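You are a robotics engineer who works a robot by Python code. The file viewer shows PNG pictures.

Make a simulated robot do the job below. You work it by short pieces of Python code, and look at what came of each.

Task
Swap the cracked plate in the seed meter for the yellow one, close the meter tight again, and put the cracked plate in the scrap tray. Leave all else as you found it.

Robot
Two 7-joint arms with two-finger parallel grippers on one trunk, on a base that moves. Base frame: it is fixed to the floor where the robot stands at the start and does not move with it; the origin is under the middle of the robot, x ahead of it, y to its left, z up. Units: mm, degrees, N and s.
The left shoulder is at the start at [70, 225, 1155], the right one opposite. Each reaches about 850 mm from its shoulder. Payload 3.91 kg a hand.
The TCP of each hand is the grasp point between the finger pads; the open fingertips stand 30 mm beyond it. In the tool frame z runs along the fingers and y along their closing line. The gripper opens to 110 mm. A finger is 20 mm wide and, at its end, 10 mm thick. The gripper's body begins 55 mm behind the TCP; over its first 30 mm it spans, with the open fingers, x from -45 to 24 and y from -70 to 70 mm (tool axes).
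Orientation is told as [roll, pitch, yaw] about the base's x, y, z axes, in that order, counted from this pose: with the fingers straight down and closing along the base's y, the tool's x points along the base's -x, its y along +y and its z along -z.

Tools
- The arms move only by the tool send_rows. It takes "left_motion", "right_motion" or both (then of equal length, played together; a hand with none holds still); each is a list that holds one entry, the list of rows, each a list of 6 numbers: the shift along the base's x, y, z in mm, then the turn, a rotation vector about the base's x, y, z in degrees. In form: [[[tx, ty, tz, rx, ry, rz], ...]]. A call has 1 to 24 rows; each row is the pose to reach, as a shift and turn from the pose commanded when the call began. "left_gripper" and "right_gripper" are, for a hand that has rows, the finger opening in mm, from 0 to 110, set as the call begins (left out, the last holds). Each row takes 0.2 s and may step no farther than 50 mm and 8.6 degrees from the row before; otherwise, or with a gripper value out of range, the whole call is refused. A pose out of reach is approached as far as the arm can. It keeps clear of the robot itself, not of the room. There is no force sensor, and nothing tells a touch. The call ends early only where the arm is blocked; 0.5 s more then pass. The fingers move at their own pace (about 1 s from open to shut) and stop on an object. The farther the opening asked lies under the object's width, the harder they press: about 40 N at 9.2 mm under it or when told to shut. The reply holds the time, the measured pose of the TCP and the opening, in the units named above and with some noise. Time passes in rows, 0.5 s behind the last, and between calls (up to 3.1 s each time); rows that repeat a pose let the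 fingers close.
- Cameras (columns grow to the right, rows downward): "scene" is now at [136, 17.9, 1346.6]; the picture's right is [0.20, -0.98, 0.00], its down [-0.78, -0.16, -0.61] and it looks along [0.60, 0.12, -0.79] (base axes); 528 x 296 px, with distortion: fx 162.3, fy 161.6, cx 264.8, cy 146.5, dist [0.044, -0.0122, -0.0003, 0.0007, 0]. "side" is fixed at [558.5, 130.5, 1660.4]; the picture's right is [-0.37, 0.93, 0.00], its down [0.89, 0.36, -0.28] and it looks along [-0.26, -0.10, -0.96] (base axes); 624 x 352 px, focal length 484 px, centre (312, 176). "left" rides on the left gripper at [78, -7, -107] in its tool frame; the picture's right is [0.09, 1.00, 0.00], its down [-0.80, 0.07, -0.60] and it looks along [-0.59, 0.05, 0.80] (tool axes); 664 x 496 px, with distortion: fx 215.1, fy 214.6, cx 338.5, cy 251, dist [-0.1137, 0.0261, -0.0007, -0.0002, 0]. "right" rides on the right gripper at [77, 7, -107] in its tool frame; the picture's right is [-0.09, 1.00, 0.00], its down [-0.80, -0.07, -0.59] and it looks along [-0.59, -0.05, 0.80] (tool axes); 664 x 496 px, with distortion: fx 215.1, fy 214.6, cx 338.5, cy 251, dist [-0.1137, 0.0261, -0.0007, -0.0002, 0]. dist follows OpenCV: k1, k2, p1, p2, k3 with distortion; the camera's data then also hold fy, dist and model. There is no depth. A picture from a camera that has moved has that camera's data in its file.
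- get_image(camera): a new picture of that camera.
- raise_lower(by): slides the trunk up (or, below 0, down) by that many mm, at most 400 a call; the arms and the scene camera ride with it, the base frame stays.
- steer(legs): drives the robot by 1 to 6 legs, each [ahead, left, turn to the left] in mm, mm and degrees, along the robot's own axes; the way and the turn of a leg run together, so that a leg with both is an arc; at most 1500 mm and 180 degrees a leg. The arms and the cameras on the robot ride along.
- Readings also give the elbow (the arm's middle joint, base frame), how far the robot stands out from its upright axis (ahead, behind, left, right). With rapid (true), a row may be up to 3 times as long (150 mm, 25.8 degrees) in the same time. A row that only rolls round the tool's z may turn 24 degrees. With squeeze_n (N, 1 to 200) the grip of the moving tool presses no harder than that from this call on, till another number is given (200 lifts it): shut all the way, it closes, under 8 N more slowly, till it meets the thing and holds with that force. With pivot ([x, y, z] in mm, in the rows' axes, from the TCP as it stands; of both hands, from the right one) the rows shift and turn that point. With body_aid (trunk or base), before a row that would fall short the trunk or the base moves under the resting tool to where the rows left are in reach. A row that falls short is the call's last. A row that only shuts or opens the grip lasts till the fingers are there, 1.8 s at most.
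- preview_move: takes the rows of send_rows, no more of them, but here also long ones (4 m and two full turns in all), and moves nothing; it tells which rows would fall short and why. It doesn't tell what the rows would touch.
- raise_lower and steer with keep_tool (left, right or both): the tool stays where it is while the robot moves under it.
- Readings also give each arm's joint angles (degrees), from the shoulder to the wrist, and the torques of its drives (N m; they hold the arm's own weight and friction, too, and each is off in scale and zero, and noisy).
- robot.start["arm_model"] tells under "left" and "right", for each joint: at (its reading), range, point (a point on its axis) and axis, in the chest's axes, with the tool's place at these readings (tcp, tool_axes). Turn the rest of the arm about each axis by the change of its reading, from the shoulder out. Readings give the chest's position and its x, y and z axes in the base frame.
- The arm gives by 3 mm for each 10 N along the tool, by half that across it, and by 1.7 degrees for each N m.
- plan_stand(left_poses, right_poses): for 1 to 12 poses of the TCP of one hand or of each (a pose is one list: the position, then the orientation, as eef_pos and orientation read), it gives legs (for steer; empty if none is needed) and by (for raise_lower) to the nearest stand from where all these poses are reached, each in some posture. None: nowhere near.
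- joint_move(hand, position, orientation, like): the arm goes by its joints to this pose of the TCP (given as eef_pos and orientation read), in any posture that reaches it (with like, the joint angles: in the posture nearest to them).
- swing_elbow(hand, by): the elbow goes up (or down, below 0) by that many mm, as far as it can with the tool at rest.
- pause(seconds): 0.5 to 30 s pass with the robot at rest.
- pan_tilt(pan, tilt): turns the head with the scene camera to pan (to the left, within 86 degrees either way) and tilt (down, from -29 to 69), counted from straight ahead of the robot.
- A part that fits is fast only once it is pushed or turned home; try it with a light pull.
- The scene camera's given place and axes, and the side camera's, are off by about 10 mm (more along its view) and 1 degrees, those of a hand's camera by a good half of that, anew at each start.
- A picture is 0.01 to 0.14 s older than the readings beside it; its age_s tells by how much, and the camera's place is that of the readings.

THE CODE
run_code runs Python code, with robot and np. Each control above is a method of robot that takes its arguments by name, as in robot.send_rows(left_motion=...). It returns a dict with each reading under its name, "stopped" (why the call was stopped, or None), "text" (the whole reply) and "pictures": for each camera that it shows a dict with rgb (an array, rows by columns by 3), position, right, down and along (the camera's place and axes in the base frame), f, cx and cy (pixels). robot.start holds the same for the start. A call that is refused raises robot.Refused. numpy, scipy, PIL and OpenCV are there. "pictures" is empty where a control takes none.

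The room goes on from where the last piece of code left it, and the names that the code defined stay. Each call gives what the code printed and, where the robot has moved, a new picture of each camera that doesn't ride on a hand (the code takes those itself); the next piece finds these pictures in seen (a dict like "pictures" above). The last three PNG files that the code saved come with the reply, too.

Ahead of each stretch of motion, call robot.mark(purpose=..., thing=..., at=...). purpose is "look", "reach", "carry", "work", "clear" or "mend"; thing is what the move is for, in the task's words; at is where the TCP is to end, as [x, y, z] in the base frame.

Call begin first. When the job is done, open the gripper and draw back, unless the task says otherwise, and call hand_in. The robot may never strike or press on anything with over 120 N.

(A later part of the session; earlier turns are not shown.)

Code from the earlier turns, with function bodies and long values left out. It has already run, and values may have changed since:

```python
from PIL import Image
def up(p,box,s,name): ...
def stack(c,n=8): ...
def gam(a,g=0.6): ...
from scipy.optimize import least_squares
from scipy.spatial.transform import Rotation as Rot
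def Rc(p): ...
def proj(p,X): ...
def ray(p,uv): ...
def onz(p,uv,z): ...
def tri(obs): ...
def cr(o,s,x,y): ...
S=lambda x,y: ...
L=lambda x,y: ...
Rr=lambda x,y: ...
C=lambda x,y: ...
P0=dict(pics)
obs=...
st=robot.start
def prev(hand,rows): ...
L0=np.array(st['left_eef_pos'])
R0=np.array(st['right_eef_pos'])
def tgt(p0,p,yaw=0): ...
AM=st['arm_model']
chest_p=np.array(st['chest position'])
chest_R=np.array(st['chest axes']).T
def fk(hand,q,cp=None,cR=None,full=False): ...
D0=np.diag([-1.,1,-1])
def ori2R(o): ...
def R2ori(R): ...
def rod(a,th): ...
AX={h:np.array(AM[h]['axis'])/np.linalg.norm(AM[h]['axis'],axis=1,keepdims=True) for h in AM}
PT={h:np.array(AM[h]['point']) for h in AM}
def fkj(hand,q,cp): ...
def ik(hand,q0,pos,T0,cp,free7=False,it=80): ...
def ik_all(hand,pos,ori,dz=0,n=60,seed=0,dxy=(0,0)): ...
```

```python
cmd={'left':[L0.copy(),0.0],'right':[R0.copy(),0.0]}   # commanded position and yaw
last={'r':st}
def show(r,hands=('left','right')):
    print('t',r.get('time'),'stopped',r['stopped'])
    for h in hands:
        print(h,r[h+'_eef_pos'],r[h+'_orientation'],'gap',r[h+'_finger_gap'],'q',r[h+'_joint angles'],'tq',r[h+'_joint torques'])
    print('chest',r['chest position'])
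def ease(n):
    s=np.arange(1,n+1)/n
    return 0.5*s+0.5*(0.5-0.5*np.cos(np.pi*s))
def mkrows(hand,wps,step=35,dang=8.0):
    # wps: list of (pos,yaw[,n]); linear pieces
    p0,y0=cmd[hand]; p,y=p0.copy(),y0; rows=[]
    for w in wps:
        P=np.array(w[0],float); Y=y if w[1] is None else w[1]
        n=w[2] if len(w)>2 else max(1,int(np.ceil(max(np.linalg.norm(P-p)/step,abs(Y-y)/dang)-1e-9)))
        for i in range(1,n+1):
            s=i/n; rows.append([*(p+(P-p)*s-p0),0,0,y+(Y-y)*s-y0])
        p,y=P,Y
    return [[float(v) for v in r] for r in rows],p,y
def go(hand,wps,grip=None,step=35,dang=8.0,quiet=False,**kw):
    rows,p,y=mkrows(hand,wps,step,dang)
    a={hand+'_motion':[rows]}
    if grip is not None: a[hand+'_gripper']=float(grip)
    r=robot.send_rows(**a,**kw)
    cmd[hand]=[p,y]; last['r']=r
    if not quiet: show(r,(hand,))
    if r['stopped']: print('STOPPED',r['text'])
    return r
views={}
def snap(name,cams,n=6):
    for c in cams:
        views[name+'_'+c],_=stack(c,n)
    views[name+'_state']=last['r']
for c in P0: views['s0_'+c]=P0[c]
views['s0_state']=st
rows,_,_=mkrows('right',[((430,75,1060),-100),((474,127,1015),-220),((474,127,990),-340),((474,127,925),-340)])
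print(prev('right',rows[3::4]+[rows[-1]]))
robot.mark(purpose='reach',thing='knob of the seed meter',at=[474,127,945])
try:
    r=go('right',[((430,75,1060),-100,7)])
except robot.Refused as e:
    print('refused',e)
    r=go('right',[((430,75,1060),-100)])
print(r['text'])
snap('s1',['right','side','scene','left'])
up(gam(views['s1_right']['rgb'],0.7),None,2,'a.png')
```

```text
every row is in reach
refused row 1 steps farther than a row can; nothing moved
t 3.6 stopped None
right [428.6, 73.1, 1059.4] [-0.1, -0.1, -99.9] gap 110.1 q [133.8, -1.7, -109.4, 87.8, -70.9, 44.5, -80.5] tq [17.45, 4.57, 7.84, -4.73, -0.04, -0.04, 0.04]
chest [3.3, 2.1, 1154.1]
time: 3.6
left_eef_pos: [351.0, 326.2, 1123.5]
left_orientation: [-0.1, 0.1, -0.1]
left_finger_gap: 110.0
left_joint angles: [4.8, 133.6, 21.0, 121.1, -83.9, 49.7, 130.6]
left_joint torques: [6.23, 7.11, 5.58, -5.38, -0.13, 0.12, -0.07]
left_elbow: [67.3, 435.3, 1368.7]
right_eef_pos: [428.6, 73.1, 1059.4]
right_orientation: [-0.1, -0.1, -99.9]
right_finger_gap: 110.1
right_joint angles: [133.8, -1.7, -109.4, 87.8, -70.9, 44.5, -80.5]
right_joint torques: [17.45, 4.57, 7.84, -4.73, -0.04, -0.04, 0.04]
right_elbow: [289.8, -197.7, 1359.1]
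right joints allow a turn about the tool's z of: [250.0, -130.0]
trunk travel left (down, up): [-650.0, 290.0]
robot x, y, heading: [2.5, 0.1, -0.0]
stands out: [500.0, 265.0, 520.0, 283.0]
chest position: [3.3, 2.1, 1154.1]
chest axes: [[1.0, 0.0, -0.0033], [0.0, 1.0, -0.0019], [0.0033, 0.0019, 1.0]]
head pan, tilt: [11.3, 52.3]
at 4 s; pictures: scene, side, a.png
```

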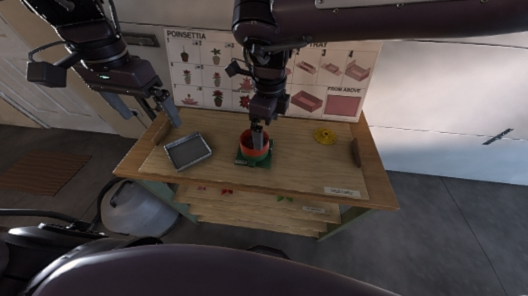

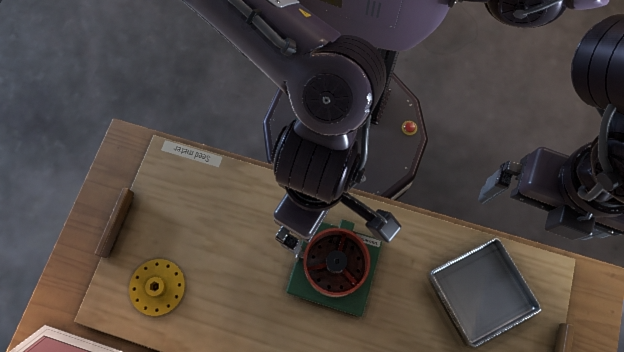

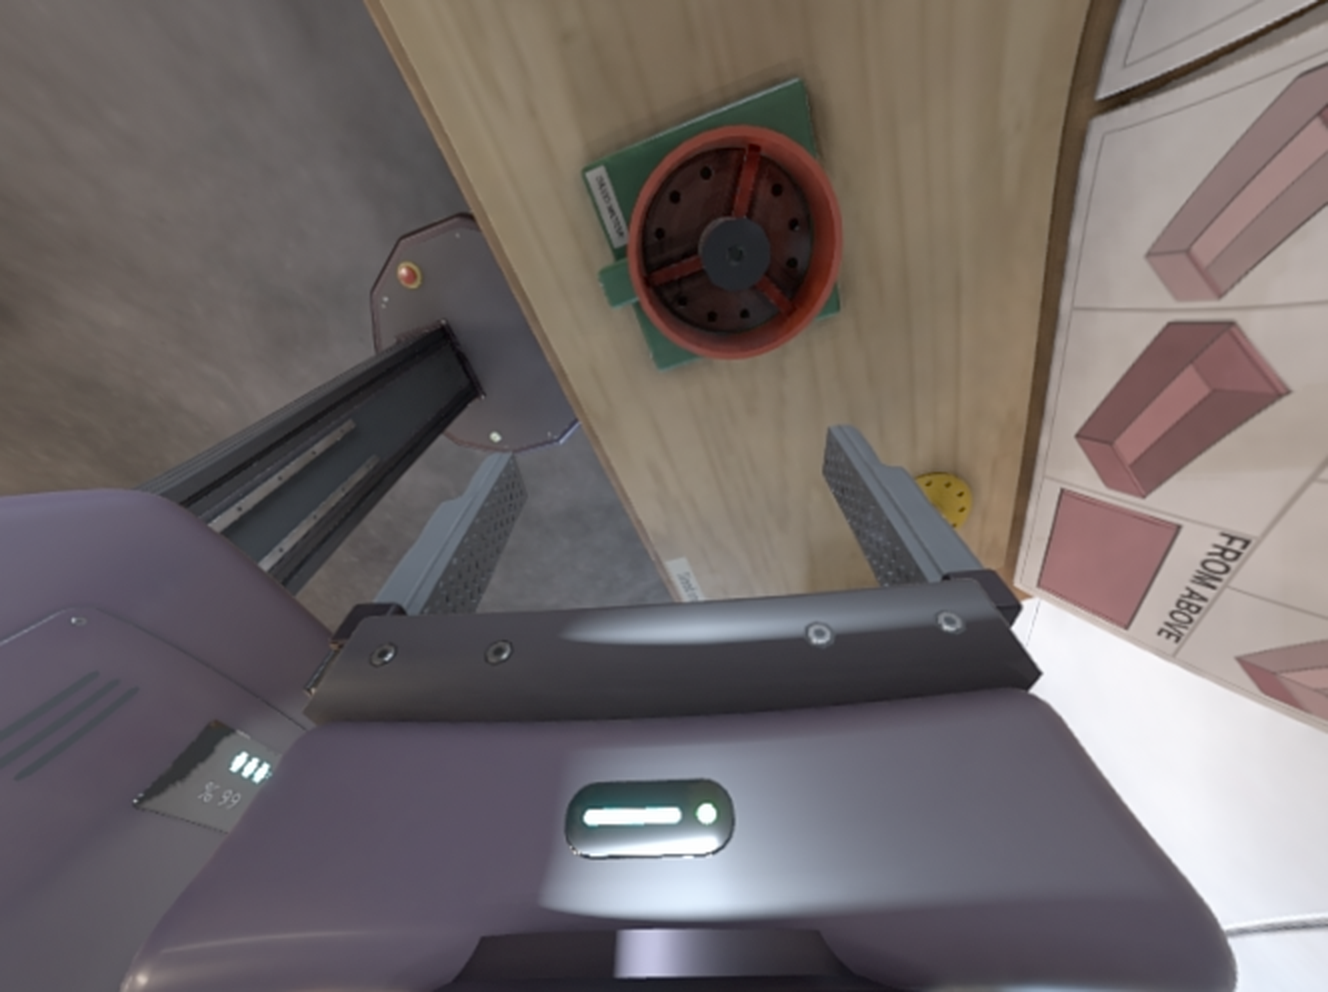

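```python
up(gam(views['s1_right']['rgb'],0.55),(280,30,440,190),6,'a.png')
print(tri([(views['s1_right'],np.array([734,254])/2),(P0['left'],obs['knob']['left']),(P0['scene'],obs['knob']['scene'])]))
r=go('right',[((474,127,1020),-220)])
snap('s2',['right','side','scene','left'])
up(gam(views['s2_right']['rgb'],0.7),None,2,'b.png')
up(gam(views['s2_right']['rgb'],0.55),(240,70,440,250),5,'c.png')
```

```text
(array([471.4, 120.9, 941.9]), [array([ 2.1, -0.7]), array([-0.8, -2.5]), array([-0.2, -0.7])])
t 7.1 stopped None
right [471.5, 126.0, 1019.6] [0.3, -0.1, 139.8] gap 110.1 q [126.4, -15.3, -114.9, 68.0, -70.8, 45.4, 33.4] tq [19.19, 4.98, 6.7, -5.42, 0.13, -0.17, -0.05]
chest [3.5, 2.5, 1154.2]
at 7 s; pictures: scene, side, a.png, b.png, c.png
```

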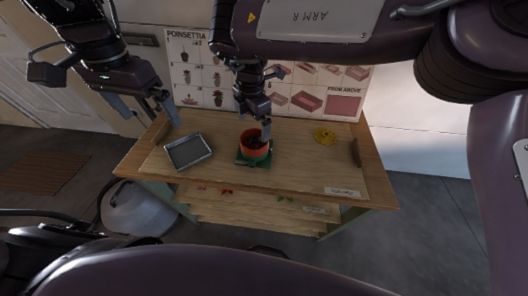

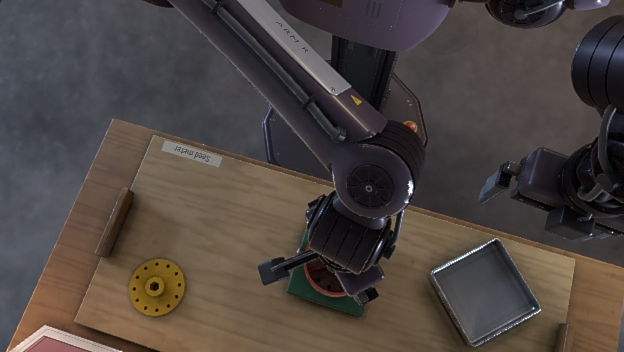

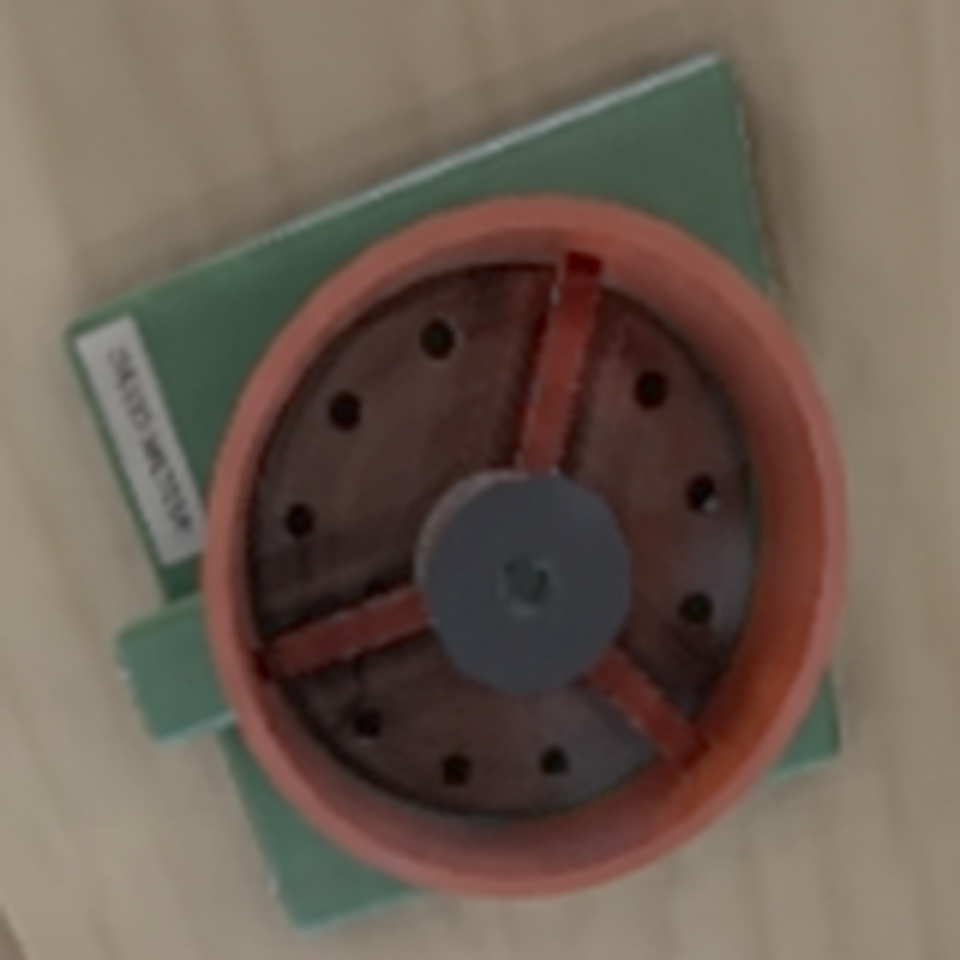

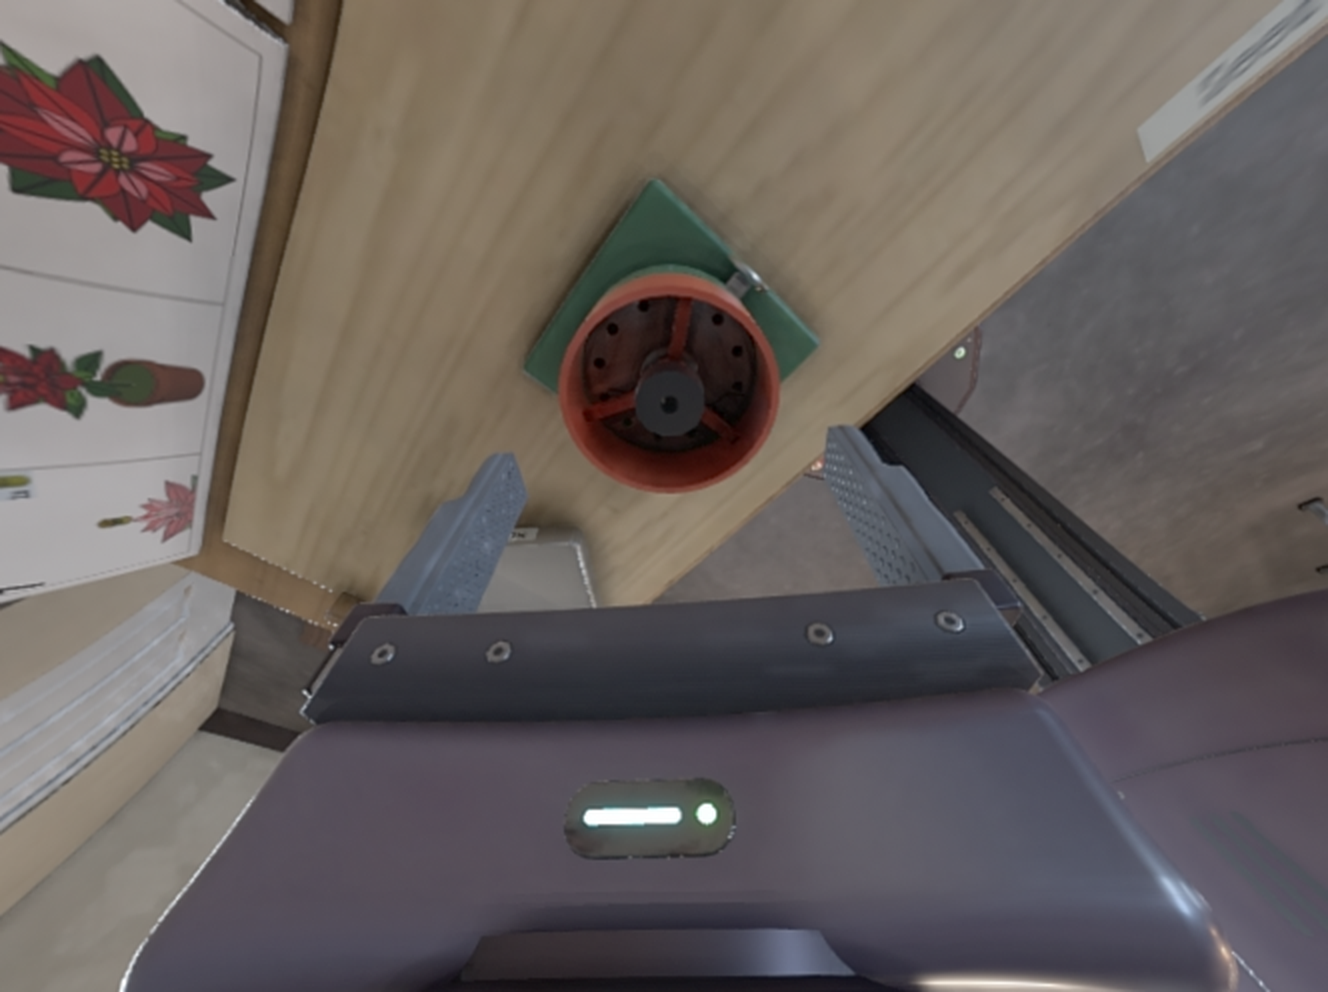

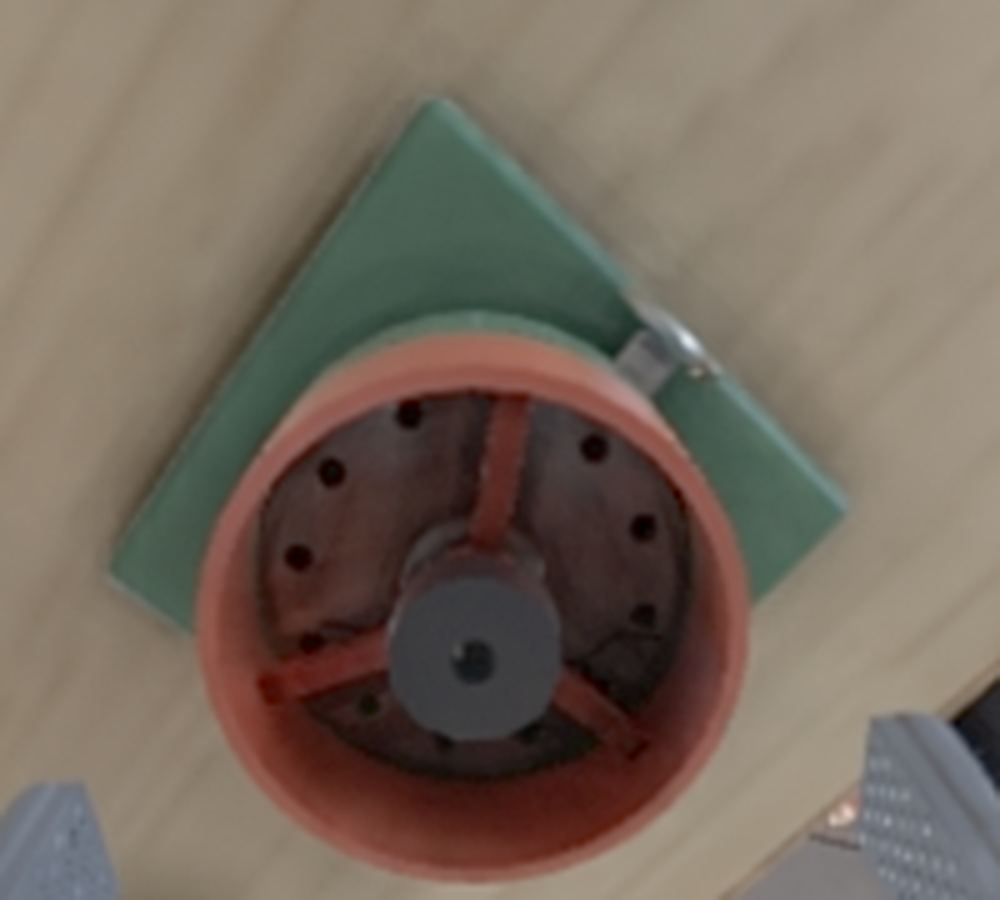

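```python
def grid(view,box,s,name,g=0.55,step=10,marks=None):
    from PIL import ImageDraw
    a=views[view]['rgb'] if isinstance(view,str) else view['rgb']
    im=Image.fromarray(gam(a,g).astype(np.uint8)).crop(box)
    im=im.resize((int(im.width*s),int(im.height*s)),Image.BICUBIC); d=ImageDraw.Draw(im)
    for x in range((box[0]//step+1)*step,box[2],step):
        d.line([((x-box[0])*s,0),((x-box[0])*s,8)],fill=(255,255,0)); d.text(((x-box[0])*s+2,8),str(x),fill=(255,255,0))
    for y in range((box[1]//step+1)*step,box[3],step):
        d.line([(0,(y-box[1])*s),(8,(y-box[1])*s)],fill=(255,255,0)); d.text((10,(y-box[1])*s-5),str(y),fill=(255,255,0))
    if marks is not None:
        for u,v in marks:
            X,Y=(u-box[0])*s,(v-box[1])*s; d.ellipse([X-1.5,Y-1.5,X+1.5,Y+1.5],fill=(0,255,255))
    if name: im.save(name)
    return im
def side_by_side(ims,name):
    W=sum(i.width for i in ims);H=max(i.height for i in ims); o=Image.new('RGB',(W,H));x=0
    for i in ims:o.paste(i,(x,0));x+=i.width
    o.save(name)
side_by_side([grid('s1_right',(220,210,280,280),10,None),grid('s1_right',(395,200,455,270),10,None)],'a.png')
side_by_side([grid('s0_right',(285,265,335,315),12,None),grid('s0_left',(110,235,165,285),12,None)],'b.png')
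side_by_side([grid('s1_scene',(305,120,345,150),15,None),grid('s1_right',(450,228,500,278),12,None)],'c.png')
```

```text
at 7 s; pictures: a.png, b.png, c.png
```

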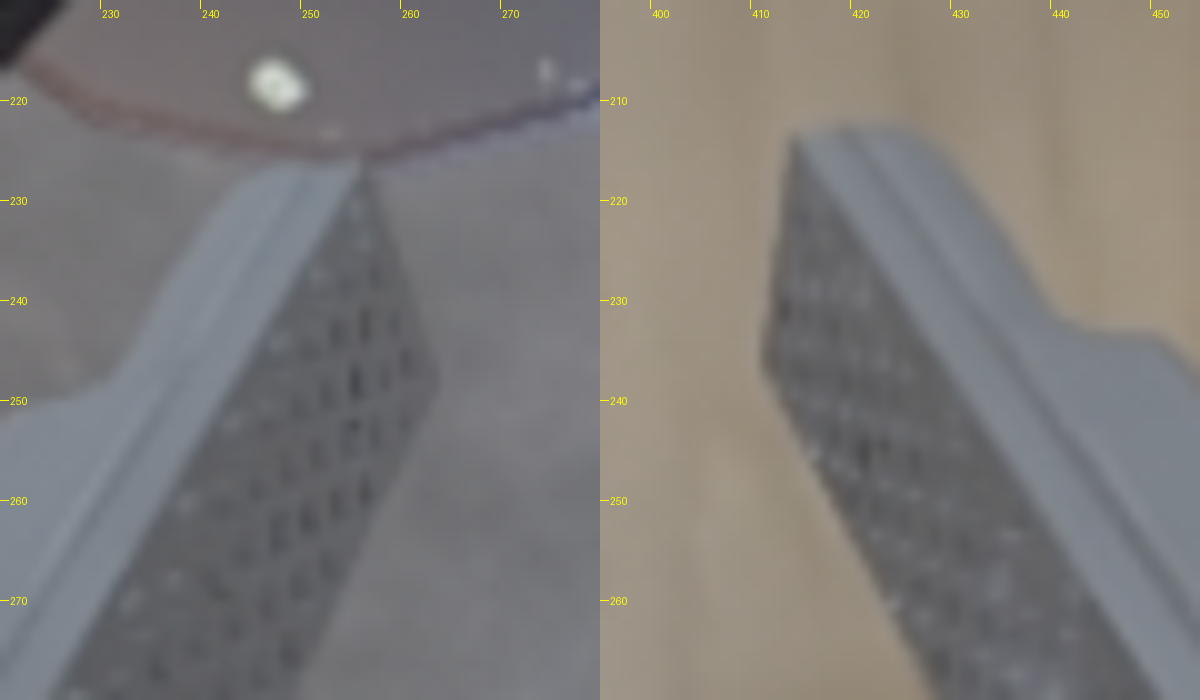

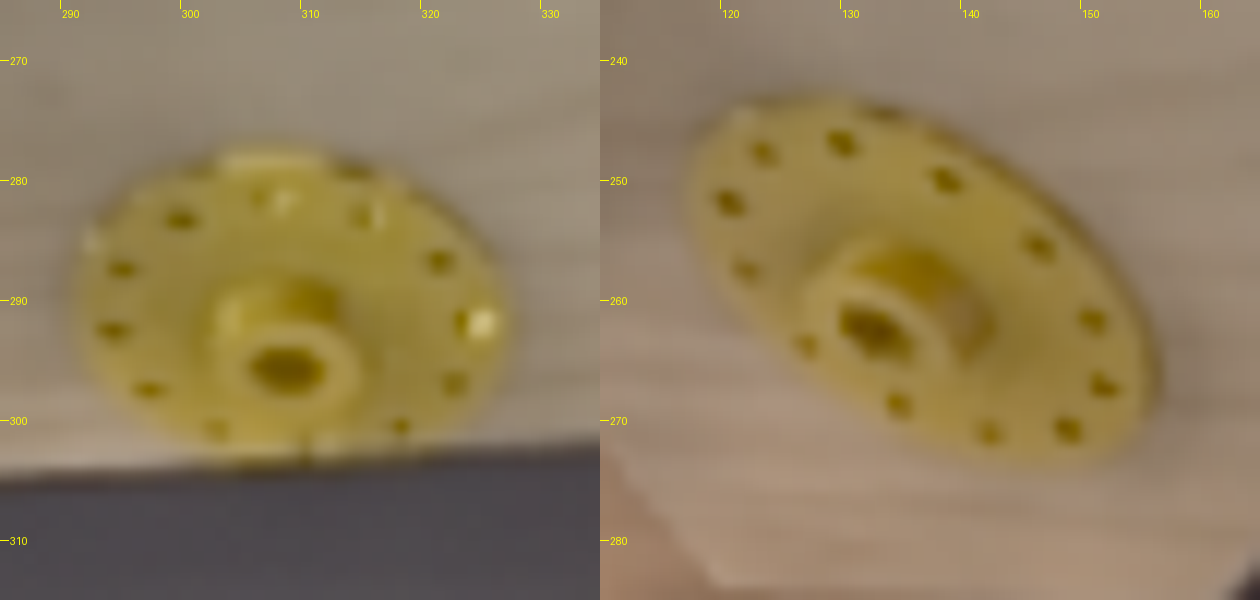

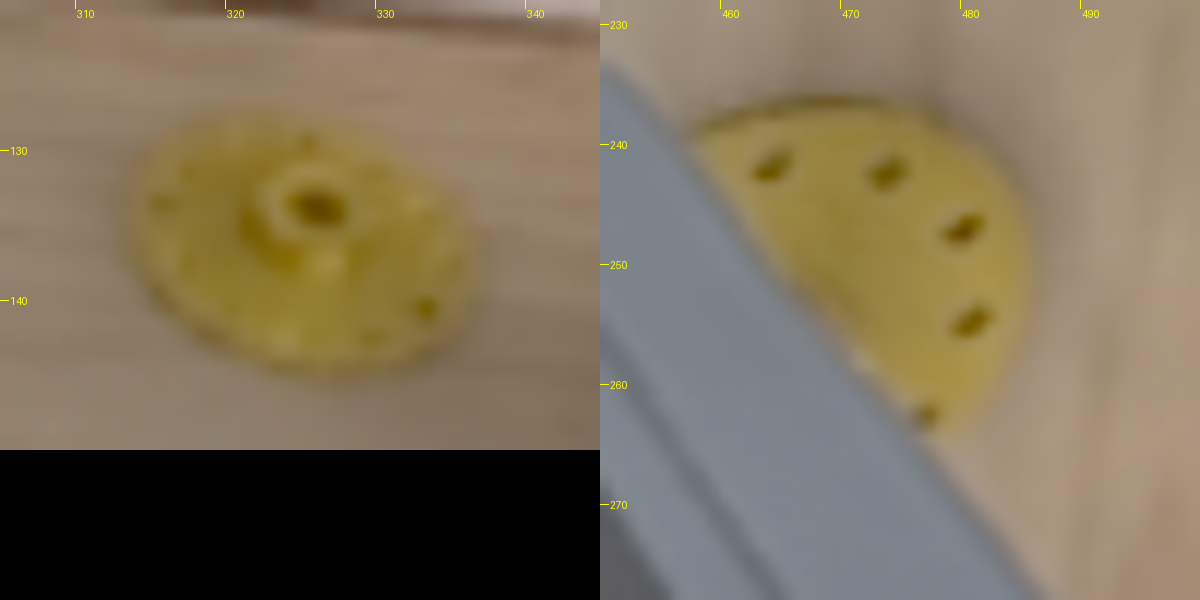

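```python
side_by_side([grid('s0_left',(225,195,285,265),10,None),grid('s0_left',(400,210,460,280),10,None)],'a.png')
def blob(view,uv,rad=3.0):
    a=views[view]['rgb'].mean(2) if isinstance(view,str) else view['rgb'].mean(2)
    u,v=uv
    for _ in range(4):
        x0,y0=int(u)-6,int(v)-6; w=a[y0:y0+13,x0:x0+13]
        X,Y=np.meshgrid(np.arange(x0,x0+13)+.5,np.arange(y0,y0+13)+.5); d=np.hypot(X-u,Y-v)
        bg=np.median(w[(d>rad)&(d<rad+1.5)]); k=np.clip(bg-w,0,None)**1.5*(d<=rad)
        u,v=(k*X).sum()/k.sum(),(k*Y).sum()/k.sum()
    return np.array([u,v])
A1=lambda x,y:cr((280,30),6,x,y); A2=lambda x,y:cr((240,70),5,x,y); Y0=lambda x,y:cr((115,245),11,x,y)
OB=[]   # (view,point name,uv,sigma)
def add(view,name,uv,s=0.6): OB.append((view,name,np.array(uv,float),s))
HO=[]   # (view,ring,uv)
for x,y in [(437,340),(344,411),(298,521),(456,769),(553,762),(695,608),(650,388)]: HO.append(('s1_right','old',blob('s1_right',A1(x,y),3.8)))
for x,y in [(409,414),(331,472),(298,557),(593,448),(643,527),(370,705)]: HO.append(('s2_right','old',blob('s2_right',A2(x,y),3.6)))
for x,y in [(312,330),(256,422),(304,628),(397,691),(508,693),(659,547),(661,436),(608,339)]: HO.append(('s0_side','old',blob('s0_side',S(x,y),2.4)))
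HO.append(('s0_left','old',blob('s0_left',L(312,456),2.4)))
for x,y in [(460,211),(583,233),(674,314),(708,438),(676,568),(588,670),(459,716),(335,693),(245,607),(212,483),(246,355),(338,257)]: HO.append(('s0_side','yel',blob('s0_side',Y0(x,y),2.4)))
for x,y in [(180,219),(122,269),(113,330),(148,390),(440,261),(454,385)]: HO.append(('s0_right','yel',blob('s0_right',cr((285,265),12,x,y),2.0)))
for x,y in [(764,153),(842,143),(945,180),(1039,246),(1093,320),(1104,387),(1068,429),(990,434),(898,404),(729,203)]: HO.append(('s0_left','yel',blob('s0_left',cr((110,235),12,x-600,y),2.0)))
for x,y in [(772,167),(888,174),(963,229),(971,322)]: HO.append(('s1_right','yel',blob('s1_right',cr((450,228),12,x-600,y),2.4)))
for k,o in obs.items():
    if k in('yel','knob'): continue
    for c,uv in o.items(): add('s0_'+c,k,uv,1.0 if k.startswith('base') else 1.5)
add('s0_side','knob',S(464,460),.5); add('s0_scene','knob',C(410,337),.5); add('s1_right','knob',A1(527,581),.5); add('s2_right','knob',A2(474,660),.5); add('s0_left','knob',L(396,645),1.)
add('s1_right','base_nl',A1(68,335),.8); add('s1_right','base_fl',A1(718,58),.8); add('s1_right','base_fr',A1(840,755),.8); add('s1_right','base_nr',A1(302,928),.8)
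add('s2_right','base_fr',A2(436,98),.8); add('s2_right','base_nr',A2(850,507),.8); add('s2_right','base_fl',A2(110,573),.8)
add('s0_side','yhub',Y0(435,455),.4); add('s0_right','yhub',cr((285,265),12,289,370),.5); add('s0_left','yhub',cr((110,235),12,276,333),.6); add('s1_scene','yhub',cr((305,120),15,317,208),.4)
TIPS={'right':[((10,-55,30),(256.4,226.0)),((-10,-55,30),(264.0,248.3)),((10,55,30),(414.2,213.2)),((-10,55,30),(411.0,236.5))]}
def toolpose(state,h): return np.array(state[h+'_eef_pos'],float),ori2R(state[h+'_orientation'])
for h in ('right','left'):
    P,T=toolpose(st,h); print(h,proj(P0[h],[P+T@np.array(x) for x,_ in TIPS['right']]))
```

```text
right [[262.1 219.8]
 [269.6 242.7]
 [417.6 207.7]
 [414.4 232.2]]
left [[262.6 206.6]
 [265.5 231. ]
 [416.7 219.2]
 [409.1 241.9]]
at 7 s; pictures: a.png
```

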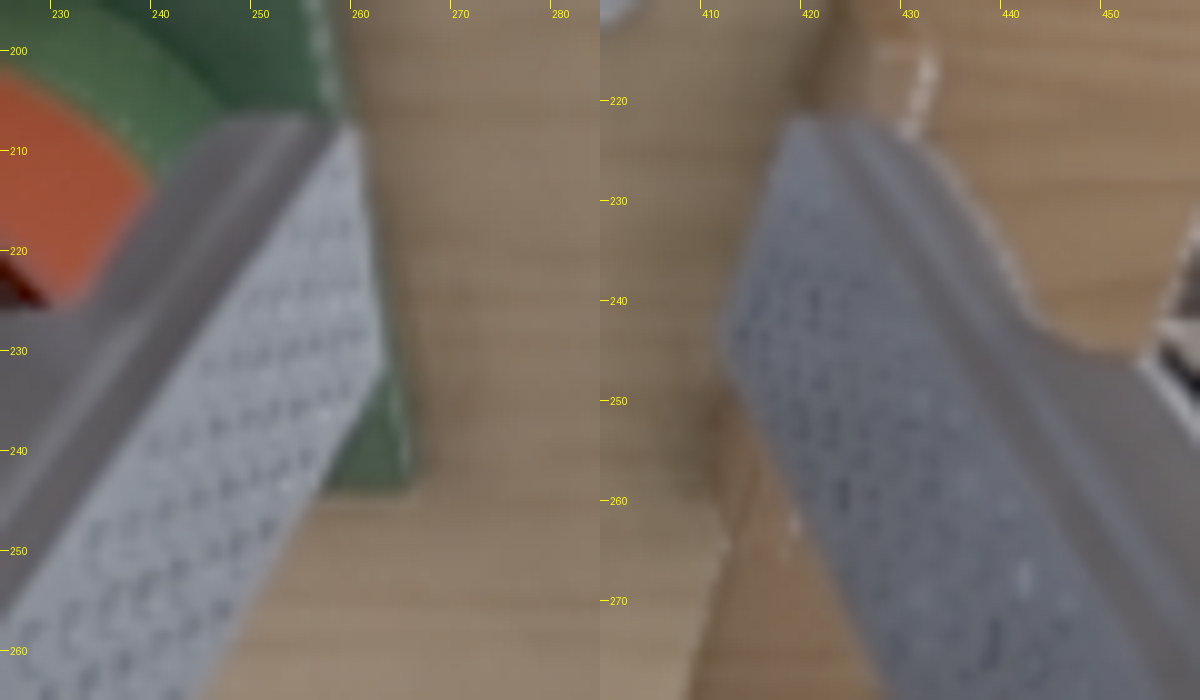

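```python
TIPS['left']=[((10,-55,30),(260.2,207.0)),((-10,-55,30),(263.5,231.5)),((10,55,30),(418.8,221.6)),((-10,55,30),(411.6,244.5))]
CAMS=['side','scene','left','right']
def corr(p,m,e=None):
    q=dict(p); R=Rc(p); pos=np.array(p['position'],float)+m[:3]@R
    R2=Rot.from_rotvec(np.radians(m[3:6])).as_matrix().T@R
    if e is not None:
        pos=pos+e[:3]; R2=R2@Rot.from_rotvec(np.radians(e[3:6])).as_matrix().T
    q['position']=pos; q['right'],q['down'],q['along']=R2; return q
# nominal hand camera in tool frame
def cam_in_tool(h):
    Ps=[];Rs=[]
    for k in views:
        if k.endswith('_'+h):
            s=views[k.split('_')[0]+'_state']; P,T=toolpose(s,h)
            Ps.append(T.T@(np.array(views[k]['position'])-P)); Rs.append(Rc(views[k])@T)
    q=dict(P0[h]); q['position']=np.mean(Ps,0); q['right'],q['down'],q['along']=np.mean(Rs,0)
    return q,np.array(Ps)
CT={}
for h in ('left','right'):
    CT[h],Ps=cam_in_tool(h); print(h,Ps)
BA={'mount':{c:np.zeros(6) for c in CAMS},'pts':{},'ring':{'old':np.array([472,122,900,37,0.]),'yel':np.array([605,-135,865,37,0.])},'ve':{}}
def ringpts(g):
    a=np.radians(g[4]+30*np.arange(12)); return np.c_[g[0]+g[3]*np.cos(a),g[1]+g[3]*np.sin(a),np.full(12,g[2])]
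def cam(view):
    p=views[view]; return corr(p,BA['mount'][view.split('_')[1]],BA['ve'].get(view))
def initphase():
    for rn,g in BA['ring'].items():
        an=[]
        for v,r_,uv in HO:
            if r_==rn and v.endswith('right'):
                X=onz(cam(v),uv,g[2])[0]; an.append(np.arctan2(X[1]-g[1],X[0]-g[0]))
        g[4]=np.degrees(np.angle(np.mean(np.exp(12j*np.array(an))))/12)
def holeidx(v,rn):
    # assign holes of one view, allowing a common image shift
    g=BA['ring'][rn]; U=np.array([uv for vv,r_,uv in HO if vv==v and r_==rn]); Q=proj(cam(v),ringpts(g)); best=None
    for j in range(12):
        sh=U[0]-Q[j]
        if np.linalg.norm(sh)>(14 if len(U)>1 else 1e9): continue
        D=np.linalg.norm(U[:,None]-sh-Q[None],axis=2); c=D.min(1).mean()+0.03*np.linalg.norm(sh)
        if best is None or c<best[0]: best=(c,D.argmin(1))
    return U,best[1]
def runBA(verbose=True):
    names=sorted({o[1] for o in OB}); rn=list(BA['ring']); 
    vs=sorted({o[0] for o in OB+HO if o[0].split('_')[1] in('left','right')})
    for n in names:
        if n not in BA['pts']: BA['pts'][n]=tri([(cam(v),uv) for v,nn,uv,s in OB if nn==n])[0]
    H=[(v,r_,*holeidx(v,r_)) for v,r_ in sorted({(o[0],o[1]) for o in HO})]
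    x0=np.concatenate([BA['mount'][c] for c in CAMS]+[BA['pts'][n] for n in names]+[BA['ring'][n] for n in rn]+[BA['ve'].get(v,np.zeros(6)) for v in vs])
    def unpack(x):
        i=0
        for c in CAMS: BA['mount'][c]=x[i:i+6].copy(); i+=6
        for n in names: BA['pts'][n]=x[i:i+3].copy(); i+=3
        for n in rn: BA['ring'][n]=x[i:i+5].copy(); i+=5
        for v in vs: BA['ve'][v]=x[i:i+6].copy(); i+=6
    allv={o[0] for o in OB+HO}
    def res(x,rep=False):
        unpack(x); cs={v:cam(v) for v in allv}; R=[]
        for v,n,uv,s in OB:
            e=proj(cs[v],BA['pts'][n])[0]-uv; R.append(e/s)
            if rep and np.abs(e).max()>1.2*s: print(v,n,e)
        for v,r_,U,I in H:
            e=proj(cs[v],ringpts(BA['ring'][r_])[I])-U; R.append(e.ravel()/0.3)
            if rep: print(v,r_,I,'rms %.2f'%np.sqrt((e**2).mean()))
        for h in TIPS:
            e=proj(corr(CT[h],BA['mount'][h]),[t[0] for t in TIPS[h]])-np.array([t[1] for t in TIPS[h]]); R.append(e.ravel()/0.6)
            if rep: print(h,'tips',e.ravel())
        for c in CAMS:
            sg=np.array([7,7,12,.8,.8,.8]) if c in('side','scene') else np.array([4,4,6,.5,.5,.5])
            R.append(BA['mount'][c]/sg)
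        for v in vs: R.append(BA['ve'][v]/np.array([.3,.3,.3,.1,.1,.1]))
        R.append([(BA['ring'][n][3]-BA['ring']['old'][3])/0.1 for n in rn])
        return np.concatenate(R)
    s=least_squares(res,x0,loss='soft_l1',f_scale=2,max_nfev=25); res(s.x,verbose)
    if verbose:
        for k in ('mount','pts','ring','ve'):
            for n,v in BA[k].items(): print(k,n,np.round(v,2).tolist())
initphase(); print(BA['ring']); runBA()
```

```text
left [[  77.2   -7.8 -106.8]
 [  77.    -7.6 -106.9]
 [  77.    -7.6 -106.9]]
right [[  77.1    6.1 -105.4]
 [  77.5    8.  -106.7]
 [  77.1    6.5 -105.5]]
{'old': array([472. , 122. , 900. ,  37. ,   5.1]), 'yel': array([ 605. , -135. ,  865. ,   37. ,   -7.2])}
s0_left old [8] rms 0.07
s0_left yel [ 7  6  5  4  3  2  1  0 11  8] rms 0.16
s0_right yel [ 7  8  9 10  4  2] rms 0.10
s0_side old [ 8  9 11  0  1  3  4  5] rms 0.11
s0_side yel [ 7  6  5  4  3  2  1  0 11 10  9  8] rms 0.06
s1_right old [ 3  4  5  8  9 11  1] rms 0.28
s1_right yel [3 2 1 0] rms 0.10
s2_right old [11  0  1  9  8  3] rms 0.41
right tips [ 0.7 -0.2  0.8  0.4 -0.6 -0.  -0.4  1.1]
left tips [ 0.3 -0.2 -0.1  0.6  0.4 -0.3 -0.4  0.1]
mount side [-4.58, -5.58, -10.03, 0.14, -0.49, 0.28]
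mount scene [-2.02, -0.64, -14.45, 0.28, 0.01, -0.59]
mount left [-0.36, -0.02, 4.88, 0.63, 0.14, -0.47]
mount right [0.66, -2.53, 1.81, 0.72, 0.6, 0.2]
pts base_fl [531.03, 192.72, 865.96]
pts base_fr [540.94, 66.22, 869.27]
pts base_nl [405.07, 182.28, 865.48]
pts base_nr [415.5, 56.08, 866.09]
pts board_nl [315.25, 492.2, 856.05]
pts board_nr [374.39, -262.26, 857.21]
pts knob [473.39, 124.33, 941.38]
pts tray_f [511.19, 365.59, 875.22]
pts tray_l [418.32, 450.68, 877.73]
pts tray_n [334.31, 355.71, 876.33]
pts tray_r [428.52, 271.91, 868.63]
pts yhub [611.31, -135.09, 874.39]
ring old [473.36, 124.06, 902.72, 36.79, 4.47]
ring yel [611.52, -135.05, 862.53, 36.84, -3.19]
ve s0_left [-0.03, -0.09, -0.03, -0.02, 0.04, -0.01]
ve s0_right [0.02, 0.08, -0.01, 0.07, -0.01, 0.06]
ve s1_right [-0.15, 0.24, -0.06, 0.08, 0.08, -0.06]
ve s2_right [0.17, -0.22, 0.08, -0.06, -0.06, 0.0]
at 7 s; pictures: none, as the robot has not moved
```

```python
np.set_printoptions(precision=2,suppress=True,linewidth=200)
for k in ['s0','s1','s2']:
    p=views[k+'_right']; s=views[k+'_state']; P,T=toolpose(s,'right')
    print(k,'read',P,s['right_orientation'],'cam',p['position'],'axes in tool',(Rc(p)@T).round(4).tolist())
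    Pk,Tk=fk('right',s['right_joint angles'],np.array(s['chest position']),np.array(s['chest axes']).T); print('   fk',Pk,R2ori(Tk))
for i in range(3):
    r=robot.get_image(camera='right'); print(r['pictures']['right']['position'],r['taken'])
print(r['text'])
print(prev('right',[[0,0,0,0,0,0]]))
```

```text
s0 read [ 304.8  -40.9 1130. ] [0.0, 0.0, -0.1] cam [ 227.7  -34.7 1235.4] axes in tool [[-0.0873, 0.9962, 0.0013], [-0.8013, -0.0694, -0.5942], [-0.5918, -0.0529, 0.8043]]
   fk [ 301.38  -41.2  1130.32] [ 0.12 -0.12  0.02]
s1 read [ 428.6   73.1 1059.4] [-0.1, -0.1, -99.9] cam [ 450.   148.2 1166. ] axes in tool [[-0.0889, 0.996, 0.002], [-0.8022, -0.0704, -0.5929], [-0.5904, -0.0543, 0.8053]]
   fk [ 425.38   72.14 1060.63] [ -0.01   0.   -99.96]
s2 read [ 471.5  126.  1019.6] [0.3, -0.1, 139.8] cam [ 526.7   71.6 1125. ] axes in tool [[-0.0874, 0.9962, -0.0005], [-0.8003, -0.0705, -0.5954], [-0.5932, -0.0516, 0.8034]]
   fk [ 469.01  124.09 1021.45] [  0.15  -0.06 139.81]
[ 526.7   71.6 1125. ] 
[ 526.7   71.6 1125. ] 
[ 526.7   71.6 1125. ] 
taken
every row is in reach
at 7 s; pictures: scene, side
```

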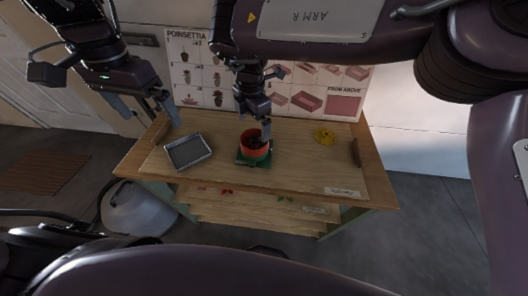

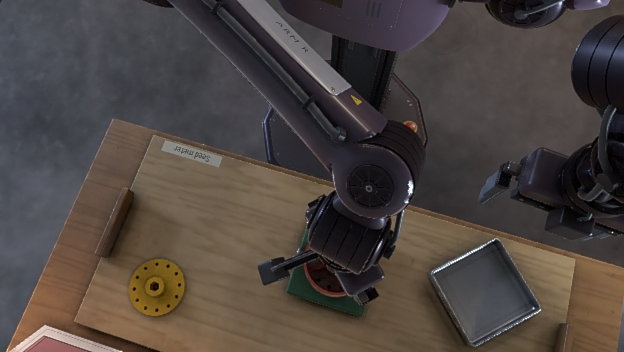

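```python
from scipy.ndimage import map_coordinates
CT['right']['position']=np.array([77.4,7,-106.6]); CT['left']['position']=np.array([77.5,-7,-106.8])
def camtool(view):
    h=view.split('_')[1]; p=views[view]; T=Rc(p).T@Rc(CT[h]); return np.array(p['position'])-T@CT[h]['position'],T
runBA(False)
def circ(c,z,r,n=72,a0=0,a1=360):
    a=np.radians(np.linspace(a0,a1,n,endpoint=False)); return np.c_[c[0]+r*np.cos(a),c[1]+r*np.sin(a),np.full(n,z)]
def edgepts(view,X,Xo,w=2.5,chan=None,p=None):
    p=cam(view) if p is None else p; a=gam(views[view]['rgb'],0.6); U=proj(p,X); V=proj(p,Xo)
    t=np.gradient(U,axis=0); N=np.c_[t[:,1],-t[:,0]]; N/=np.linalg.norm(N,axis=1,keepdims=True); N*=np.sign(((V-U)*N).sum(1))[:,None]
    s=np.arange(-w,w+.01,.1); out=[];st_=[]
    for u,n in zip(U,N):
        def sm(o): 
            q=u+(s+o)[:,None]*n-0.5; return np.stack([map_coordinates(a[:,:,c],[q[:,1],q[:,0]],order=1) for c in range(3)],1)
        d=sm(.6)-sm(-.6); g=np.linalg.norm(d,axis=1) if chan is None else d@np.array(chan,float)
        i=g.argmax(); k=np.clip(g-0.7*g[i],0,None)*(np.abs(s-s[i])<1.2); out.append(u+((k*s).sum()/max(k.sum(),1e-9))*n); st_.append(g[i] if 0<i<len(s)-1 else 0)
    return np.array(out),np.array(st_)
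def fitcirc(specs,g0,w=3,fix=(),chan=None,thr=6):
    g=np.array(g0,float); free=[i for i in range(4) if i not in fix]
    for ww in (w,2,1.5):
        E=[]
        for v,a0,a1 in specs:
            U,s=edgepts(v,circ(g,g[2],g[3],50,a0,a1),circ(g,g[2],g[3]+1,50,a0,a1),ww,chan); E.append((v,U[s>thr]))
        def f(x):
            h=g.copy(); h[free]=x
            return np.concatenate([np.linalg.norm(onz(cam(v),U,h[2])[:,:2]-h[:2],axis=1)-h[3] for v,U in E])
        s=least_squares(f,g[free],loss='cauchy',f_scale=.3); g[free]=s.x
    print('circle',g,'med res %.2f'%np.median(np.abs(s.fun)),len(s.fun)); return g
kn=fitcirc([('s1_right',0,360),('s2_right',0,360),('s0_side',0,360)],[473.4,124.3,941.4,16],chan=(1,0,-1.3),thr=3)
rim=fitcirc([('s1_right',0,360),('s2_right',40,240),('s0_side',0,360),('s0_scene',-80,80)],[473.4,124.3,942,52],chan=(-1,1,0),w=4)
M=np.vstack([circ(kn,kn[2],kn[3],36),circ(rim,rim[2],rim[3]),ringpts(BA['ring']['old'])])
for nm,v,box,s in [('a.png','s1_right',(300,50,430,190),7),('b.png','s2_right',(270,120,400,255),7),('c.png','s0_scene',(230,120,280,170),18)]:
    grid(v,box,s,nm,marks=proj(cam(v),M))
for k in ('s0','s1','s2'): P,T=camtool(k+'_right'); print(k,P,R2ori(T))
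```

```text
circle [473.29 123.96 943.06  15.78] med res 0.29 133
circle [472.88 124.   935.98  50.94] med res 0.47 197
s0 [ 305.09  -41.83 1128.8 ] [-0.02  0.   -0.07]
s1 [ 429.44   73.22 1059.42] [ -0.15  -0.   -99.96]
s2 [ 471.34  126.58 1018.62] [  0.38  -0.2  139.83]
at 7 s; pictures: a.png, b.png, c.png
```

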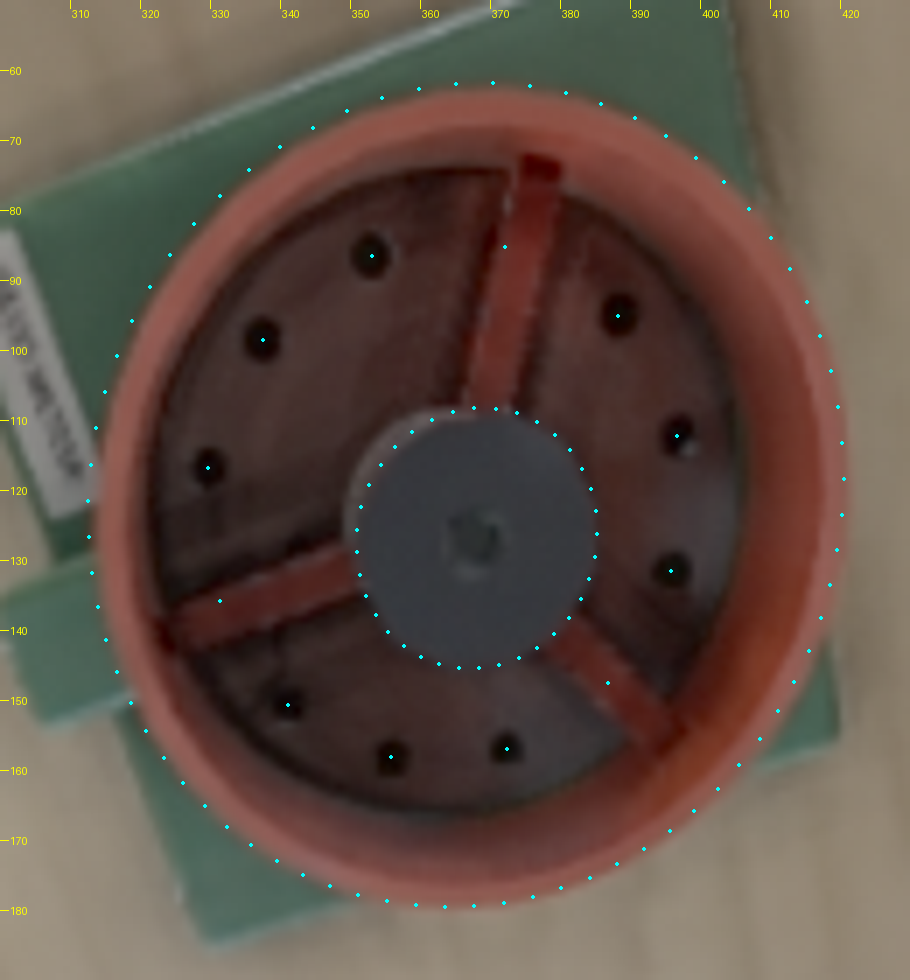

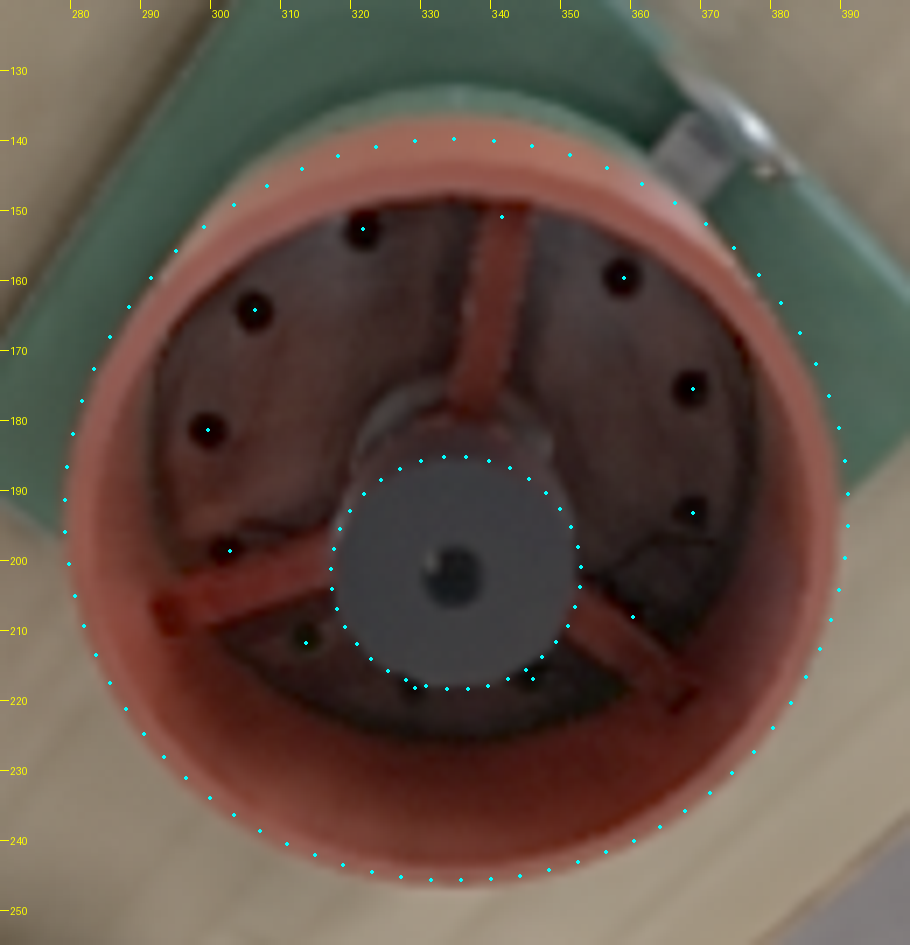

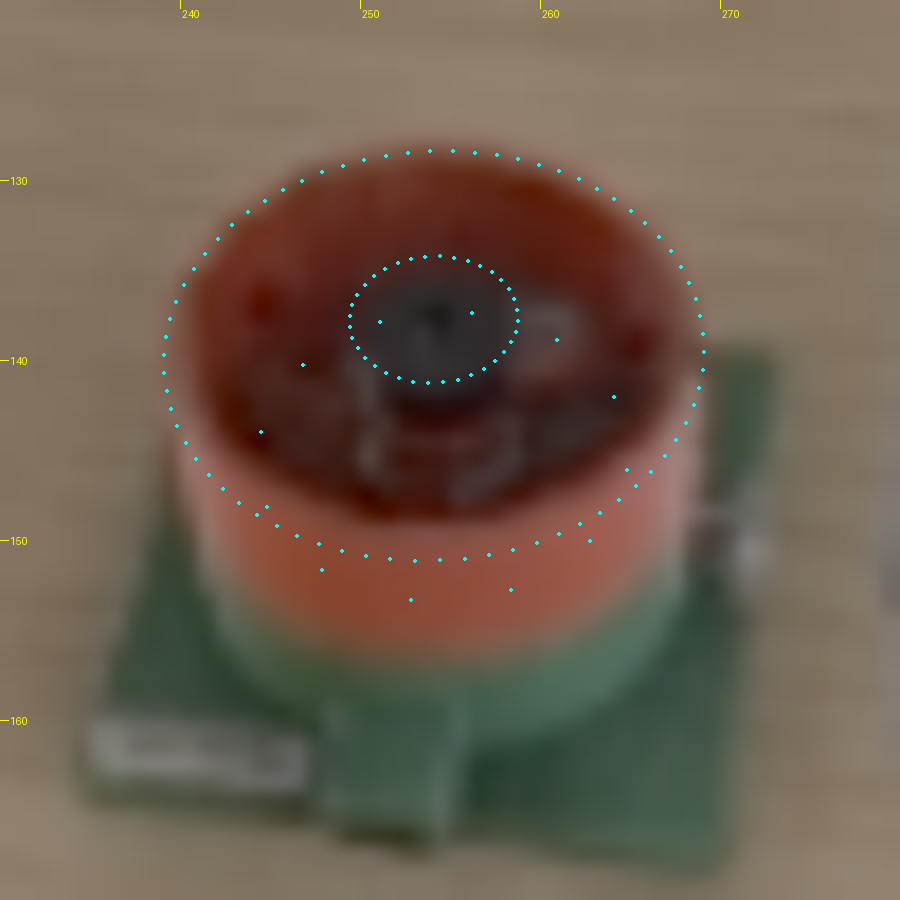

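```python
print(tri([(cam('s1_right'),np.array([377,73.5])),(cam('s2_right'),np.array([293,208]))]))
print(tri([(cam('s1_right'),np.array([323,141])),(cam('s2_right'),np.array([368,219]))]))
def zon(view,uv,c,r):
    # height where a pixel's ray first meets the upright cylinder
    p=cam(view); v=ray(p,uv)[0]; o=np.array(p['position']); d=o[:2]-np.array(c[:2]); a=v[:2]@v[:2]; b=d@v[:2]; D=b*b-a*(d@d-r*r)
    return [o+v*t for t in ((-b-np.sqrt(D))/a,(-b+np.sqrt(D))/a)]
print('knob bottom',zon('s2_right',(335,181.3),kn,15.8),zon('s0_scene',(254,143),kn,15.8))
r=go('right',[((475.5,124.5,990),-335)],grip=56)
snap('s3',['right','side','scene','left'])
P,T=camtool('s3_right'); print(P,R2ori(T))
grid('s3_right',(255,140,415,300),6,'a.png',marks=proj(cam('s3_right'),M))
up(gam(views['s3_right']['rgb'],0.7),None,2,'b.png')
```

```text
(array([492.78, 164.84, 919.98]), [array([ 0.1, -0.1]), array([ 0.1, -0. ])])
(array([427.72, 120.3 , 917.67]), [array([ 0. , -0.1]), array([0.1, 0. ])])
knob bottom [array([484.43, 112.76, 932.48]), array([462.03, 135.05, 833.  ])] [array([457.8 , 120.89, 933.98]), array([487.8 , 130.22, 895.43])]
t 10.5 stopped None
right [475.0, 122.7, 990.3] [-0.1, 0.3, 25.1] gap 56.4 q [120.6, -14.2, -112.8, 68.4, -72.6, 38.6, 147.4] tq [20.37, 3.9, 6.78, -4.74, -0.09, 0.08, 0.0]
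chest [3.3, 3.2, 1156.8]
[474.84 122.06 989.23] [-0.1   0.21 25.18]
at 10 s; pictures: scene, side, a.png, b.png
```

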